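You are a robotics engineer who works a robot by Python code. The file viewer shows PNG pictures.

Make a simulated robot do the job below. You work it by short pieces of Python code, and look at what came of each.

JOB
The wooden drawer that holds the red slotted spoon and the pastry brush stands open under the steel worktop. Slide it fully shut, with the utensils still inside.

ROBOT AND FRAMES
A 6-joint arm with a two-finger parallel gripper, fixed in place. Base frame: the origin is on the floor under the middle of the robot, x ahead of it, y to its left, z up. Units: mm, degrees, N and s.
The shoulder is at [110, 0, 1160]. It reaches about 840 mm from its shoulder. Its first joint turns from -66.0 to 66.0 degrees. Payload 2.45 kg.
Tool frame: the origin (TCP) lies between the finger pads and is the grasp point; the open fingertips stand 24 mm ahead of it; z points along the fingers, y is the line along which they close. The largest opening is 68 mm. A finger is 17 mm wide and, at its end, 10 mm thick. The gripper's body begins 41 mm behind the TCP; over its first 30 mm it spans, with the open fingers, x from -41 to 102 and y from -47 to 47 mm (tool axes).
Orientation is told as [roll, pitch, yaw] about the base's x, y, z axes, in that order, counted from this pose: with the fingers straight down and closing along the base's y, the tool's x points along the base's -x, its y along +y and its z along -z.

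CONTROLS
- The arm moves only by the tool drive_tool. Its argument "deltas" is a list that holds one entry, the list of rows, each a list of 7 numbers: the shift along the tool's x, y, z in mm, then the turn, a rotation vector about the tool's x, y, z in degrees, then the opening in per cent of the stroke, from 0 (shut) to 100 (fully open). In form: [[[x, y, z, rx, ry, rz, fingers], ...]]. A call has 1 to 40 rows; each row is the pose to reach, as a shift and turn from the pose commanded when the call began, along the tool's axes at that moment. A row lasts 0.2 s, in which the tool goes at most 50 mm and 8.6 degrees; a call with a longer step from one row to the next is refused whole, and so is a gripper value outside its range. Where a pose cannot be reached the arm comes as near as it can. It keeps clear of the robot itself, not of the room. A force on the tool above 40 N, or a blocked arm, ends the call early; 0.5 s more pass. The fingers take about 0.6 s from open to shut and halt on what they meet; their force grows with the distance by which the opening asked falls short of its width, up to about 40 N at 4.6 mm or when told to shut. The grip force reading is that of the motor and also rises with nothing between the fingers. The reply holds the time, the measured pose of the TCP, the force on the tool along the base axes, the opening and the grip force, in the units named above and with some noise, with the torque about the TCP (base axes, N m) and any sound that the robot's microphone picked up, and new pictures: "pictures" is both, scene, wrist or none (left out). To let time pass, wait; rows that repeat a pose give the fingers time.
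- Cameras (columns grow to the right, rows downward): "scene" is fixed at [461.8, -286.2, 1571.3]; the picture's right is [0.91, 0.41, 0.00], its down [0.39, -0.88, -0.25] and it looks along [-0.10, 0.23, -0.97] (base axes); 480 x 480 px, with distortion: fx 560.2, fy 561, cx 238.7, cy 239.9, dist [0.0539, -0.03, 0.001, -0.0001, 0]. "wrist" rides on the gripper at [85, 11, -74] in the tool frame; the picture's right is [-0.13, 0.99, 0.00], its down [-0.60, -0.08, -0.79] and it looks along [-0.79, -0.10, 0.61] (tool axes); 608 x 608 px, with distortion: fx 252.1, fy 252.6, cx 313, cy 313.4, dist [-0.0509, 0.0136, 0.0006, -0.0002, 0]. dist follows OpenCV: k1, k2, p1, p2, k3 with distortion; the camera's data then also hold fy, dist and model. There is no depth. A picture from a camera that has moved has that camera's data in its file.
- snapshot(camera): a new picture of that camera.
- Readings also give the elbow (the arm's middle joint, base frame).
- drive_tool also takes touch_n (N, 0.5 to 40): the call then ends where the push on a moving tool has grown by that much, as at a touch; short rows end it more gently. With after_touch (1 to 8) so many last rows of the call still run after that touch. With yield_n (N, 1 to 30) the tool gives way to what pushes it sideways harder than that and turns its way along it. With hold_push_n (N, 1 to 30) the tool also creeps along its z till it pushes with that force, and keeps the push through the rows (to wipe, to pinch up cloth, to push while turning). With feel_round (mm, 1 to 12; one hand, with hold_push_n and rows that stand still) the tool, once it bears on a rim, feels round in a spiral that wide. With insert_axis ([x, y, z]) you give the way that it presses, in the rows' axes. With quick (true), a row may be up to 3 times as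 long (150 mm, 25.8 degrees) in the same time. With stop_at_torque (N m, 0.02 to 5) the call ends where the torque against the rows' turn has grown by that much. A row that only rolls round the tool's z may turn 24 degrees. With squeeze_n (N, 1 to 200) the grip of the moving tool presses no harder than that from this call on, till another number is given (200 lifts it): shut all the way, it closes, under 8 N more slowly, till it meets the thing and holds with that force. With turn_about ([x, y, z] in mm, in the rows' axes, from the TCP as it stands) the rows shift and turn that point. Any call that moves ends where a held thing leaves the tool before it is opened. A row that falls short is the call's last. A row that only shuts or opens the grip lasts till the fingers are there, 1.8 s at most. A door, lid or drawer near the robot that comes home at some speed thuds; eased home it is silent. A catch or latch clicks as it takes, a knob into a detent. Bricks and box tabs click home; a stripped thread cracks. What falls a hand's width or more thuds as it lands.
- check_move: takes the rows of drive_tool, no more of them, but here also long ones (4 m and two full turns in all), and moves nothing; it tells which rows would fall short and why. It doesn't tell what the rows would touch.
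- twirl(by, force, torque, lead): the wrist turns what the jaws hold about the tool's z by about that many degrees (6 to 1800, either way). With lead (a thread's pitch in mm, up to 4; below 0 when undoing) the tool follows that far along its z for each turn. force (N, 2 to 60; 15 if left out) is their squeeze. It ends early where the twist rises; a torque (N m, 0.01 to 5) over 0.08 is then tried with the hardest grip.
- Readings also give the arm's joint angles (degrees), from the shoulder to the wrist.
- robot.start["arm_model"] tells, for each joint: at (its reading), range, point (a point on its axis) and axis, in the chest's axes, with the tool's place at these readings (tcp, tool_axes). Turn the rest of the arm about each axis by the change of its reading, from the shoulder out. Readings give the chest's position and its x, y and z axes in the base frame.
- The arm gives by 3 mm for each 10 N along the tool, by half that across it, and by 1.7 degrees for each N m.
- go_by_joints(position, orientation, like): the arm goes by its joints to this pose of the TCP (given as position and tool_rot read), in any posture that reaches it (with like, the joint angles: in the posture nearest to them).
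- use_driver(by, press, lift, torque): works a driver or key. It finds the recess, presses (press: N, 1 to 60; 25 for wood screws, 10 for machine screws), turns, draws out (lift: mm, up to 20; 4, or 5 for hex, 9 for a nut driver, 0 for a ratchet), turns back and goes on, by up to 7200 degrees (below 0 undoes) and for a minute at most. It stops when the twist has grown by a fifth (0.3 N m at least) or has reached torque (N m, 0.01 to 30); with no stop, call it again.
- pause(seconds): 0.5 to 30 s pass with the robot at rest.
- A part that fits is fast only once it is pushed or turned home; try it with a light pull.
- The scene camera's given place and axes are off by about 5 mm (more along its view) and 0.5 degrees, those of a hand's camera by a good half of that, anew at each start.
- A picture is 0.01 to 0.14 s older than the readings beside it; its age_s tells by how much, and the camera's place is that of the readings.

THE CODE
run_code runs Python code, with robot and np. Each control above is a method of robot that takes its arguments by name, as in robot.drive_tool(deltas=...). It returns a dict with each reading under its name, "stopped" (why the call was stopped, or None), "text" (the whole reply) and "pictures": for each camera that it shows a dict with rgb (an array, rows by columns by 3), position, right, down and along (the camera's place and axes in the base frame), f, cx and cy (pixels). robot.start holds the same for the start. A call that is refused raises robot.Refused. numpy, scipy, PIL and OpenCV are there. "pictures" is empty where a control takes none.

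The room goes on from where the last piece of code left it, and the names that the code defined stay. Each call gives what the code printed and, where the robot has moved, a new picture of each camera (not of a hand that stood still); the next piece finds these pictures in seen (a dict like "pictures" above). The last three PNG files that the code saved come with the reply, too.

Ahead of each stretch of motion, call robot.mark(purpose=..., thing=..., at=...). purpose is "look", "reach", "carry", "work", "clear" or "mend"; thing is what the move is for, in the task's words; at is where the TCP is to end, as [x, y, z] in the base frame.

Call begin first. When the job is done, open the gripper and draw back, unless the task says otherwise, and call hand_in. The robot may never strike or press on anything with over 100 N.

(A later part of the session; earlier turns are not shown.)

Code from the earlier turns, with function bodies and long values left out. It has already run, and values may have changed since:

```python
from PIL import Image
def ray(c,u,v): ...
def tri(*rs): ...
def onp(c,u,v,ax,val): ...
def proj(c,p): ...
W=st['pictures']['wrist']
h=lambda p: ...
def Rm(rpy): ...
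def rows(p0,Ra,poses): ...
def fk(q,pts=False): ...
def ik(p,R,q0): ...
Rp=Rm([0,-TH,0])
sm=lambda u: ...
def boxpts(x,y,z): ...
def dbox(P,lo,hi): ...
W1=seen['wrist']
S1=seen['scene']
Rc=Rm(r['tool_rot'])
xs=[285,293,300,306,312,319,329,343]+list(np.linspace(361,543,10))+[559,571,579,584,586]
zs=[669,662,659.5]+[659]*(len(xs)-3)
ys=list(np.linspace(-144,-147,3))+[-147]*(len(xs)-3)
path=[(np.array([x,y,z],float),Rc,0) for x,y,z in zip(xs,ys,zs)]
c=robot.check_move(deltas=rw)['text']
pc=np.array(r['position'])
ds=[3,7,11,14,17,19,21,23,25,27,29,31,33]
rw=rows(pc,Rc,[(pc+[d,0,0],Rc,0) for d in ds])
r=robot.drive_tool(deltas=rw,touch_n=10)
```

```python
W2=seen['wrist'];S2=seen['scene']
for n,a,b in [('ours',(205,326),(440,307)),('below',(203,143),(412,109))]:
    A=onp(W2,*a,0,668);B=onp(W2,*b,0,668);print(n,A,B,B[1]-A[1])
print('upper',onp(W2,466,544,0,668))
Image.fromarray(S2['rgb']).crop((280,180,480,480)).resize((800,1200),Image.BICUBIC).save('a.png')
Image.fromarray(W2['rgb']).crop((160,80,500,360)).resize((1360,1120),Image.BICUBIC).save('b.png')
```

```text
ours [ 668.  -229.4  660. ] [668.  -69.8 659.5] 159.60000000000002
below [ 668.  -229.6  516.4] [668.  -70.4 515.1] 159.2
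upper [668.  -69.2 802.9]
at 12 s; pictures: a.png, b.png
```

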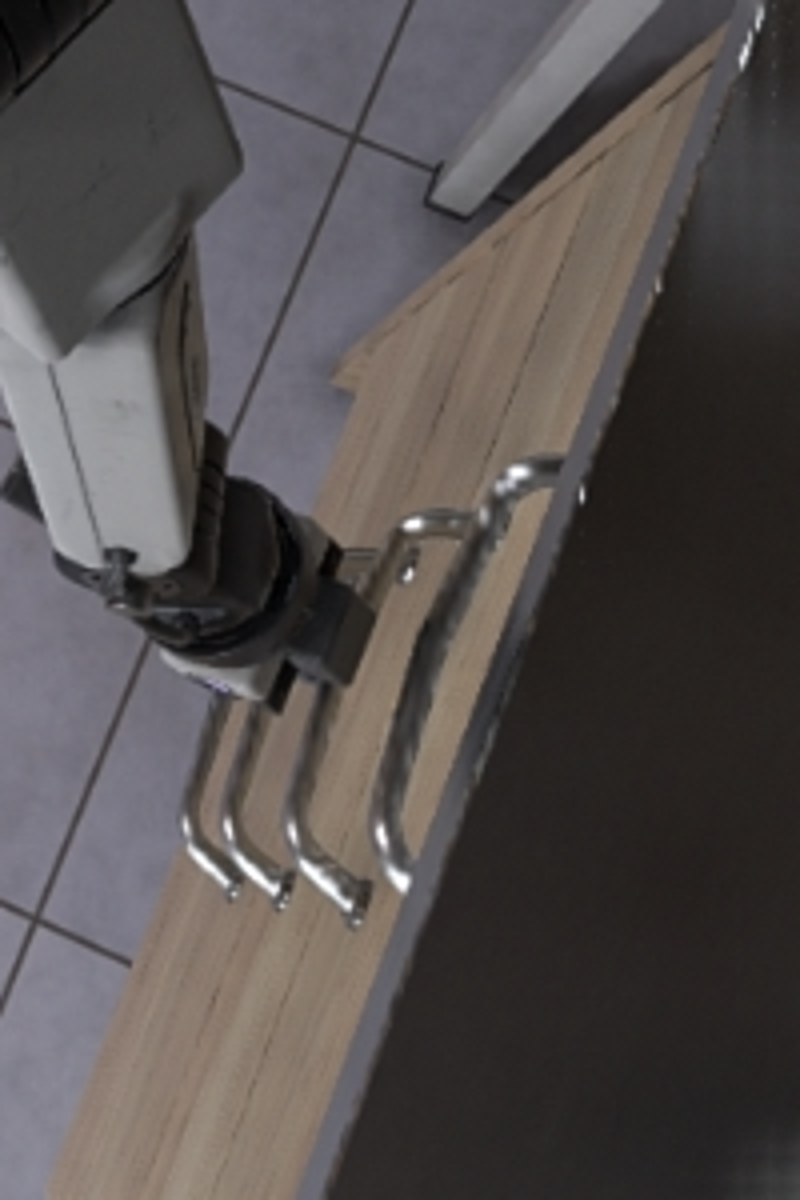

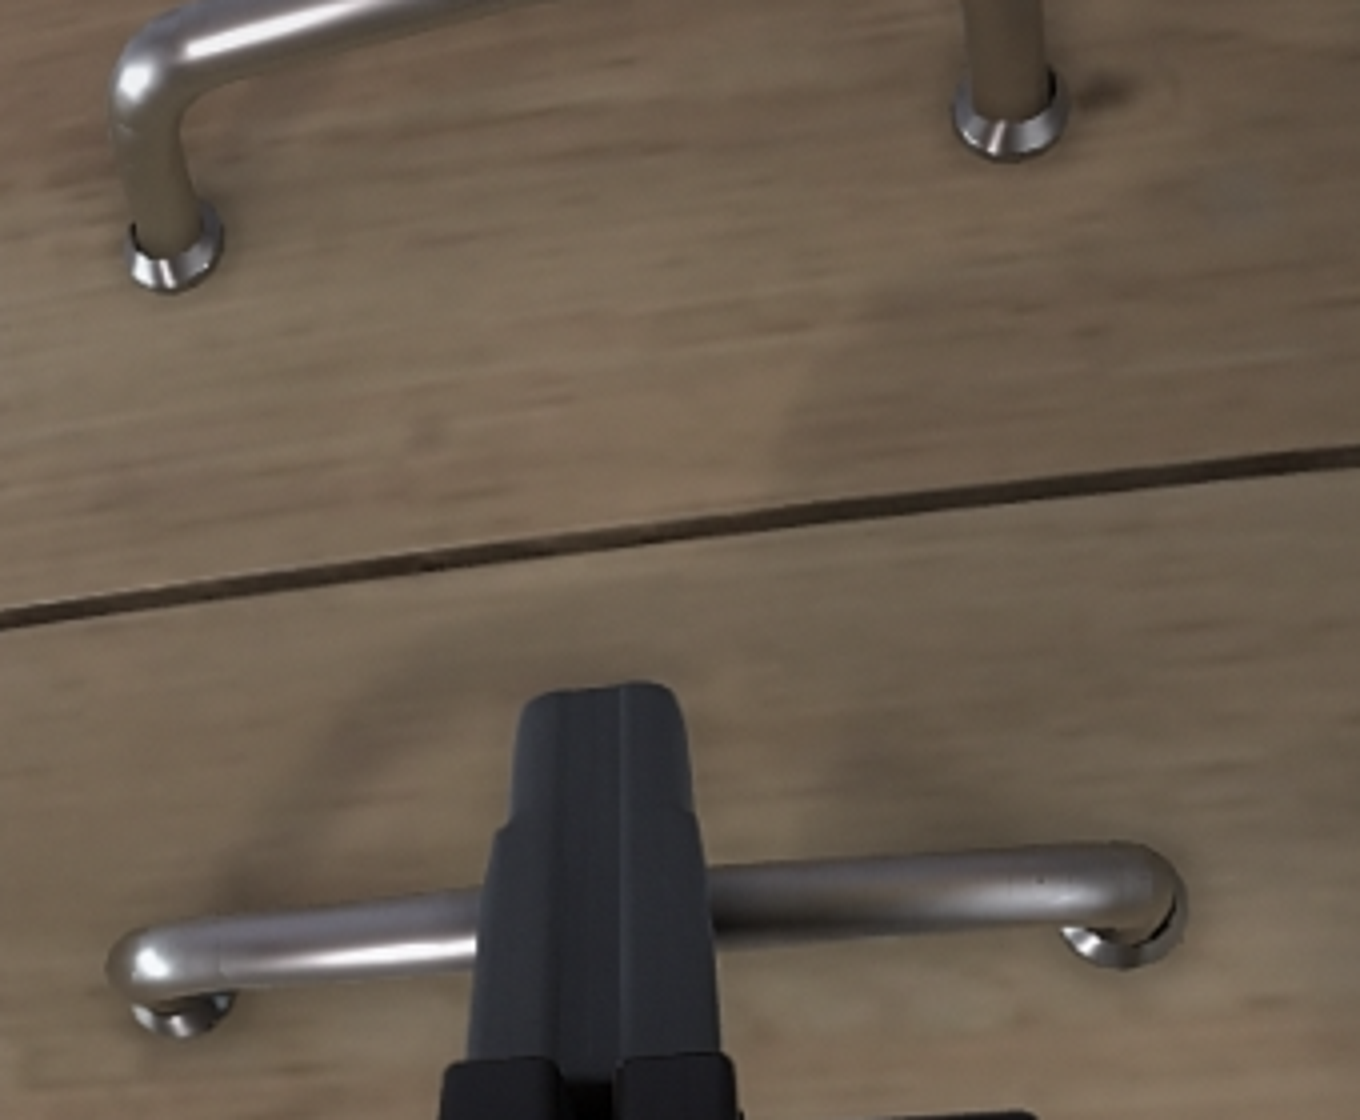

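```python
pc=np.array(r['position'])
ds=[(-5,0,0),(-20,3,0),(-45,10,30),(-75,20,60),(-102,30,90),(-122,37,100),(-130,40,100)]
rw=rows(pc,Rc,[(pc+[a,0,b],Rc,g) for a,b,g in ds])
robot.mark(purpose='clear',thing='the shut wooden drawer',at=[float(v) for v in pc+[-130,0,40]])
r=robot.drive_tool(deltas=rw);print(r['text'],r['stopped'])
```

```text
t: 13.6
position: [481.8, -147.4, 699.4]
tool_rot: [-0.2, -31.9, 0.0]
force: [0.8, -1.0, 0.8]
ft_torque: [0.01, -0.05, 0.02]
grip_width: 67.6
gripper_force: 0.1
joint angles: [27.8, 78.8, 0.0, 106.2, -24.3, -36.3, -4.1]
elbow: [388.3, -148.2, 1195.0]
joints allow a turn about the tool's z of: [170.0, -160.0]
chest position: [109.2, -0.0, 1158.7]
chest axes: [[1.0, 0.0, 0.0], [0.0, 1.0, 0.0], [0.0, 0.0, 1.0]] None
at 14 s; pictures: scene, wrist
```

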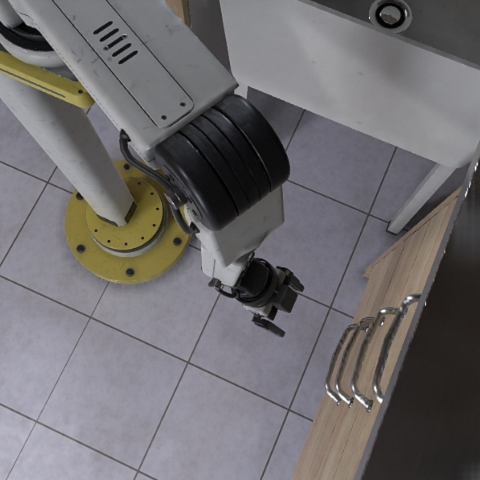

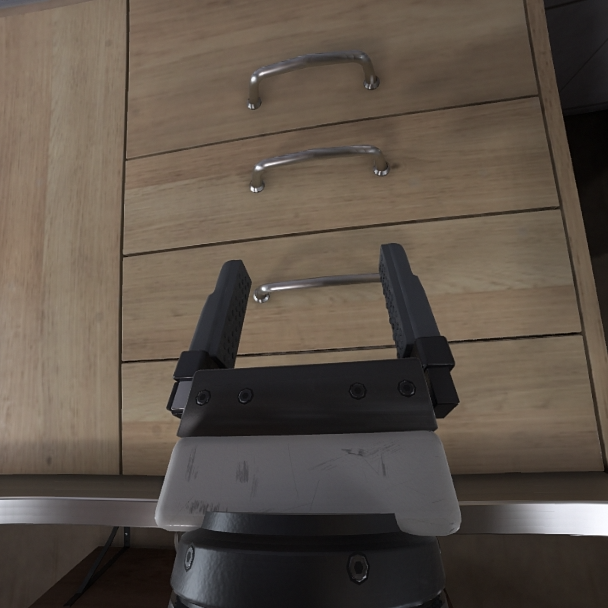

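Request:
hand_in()

```text
Handed in.
```

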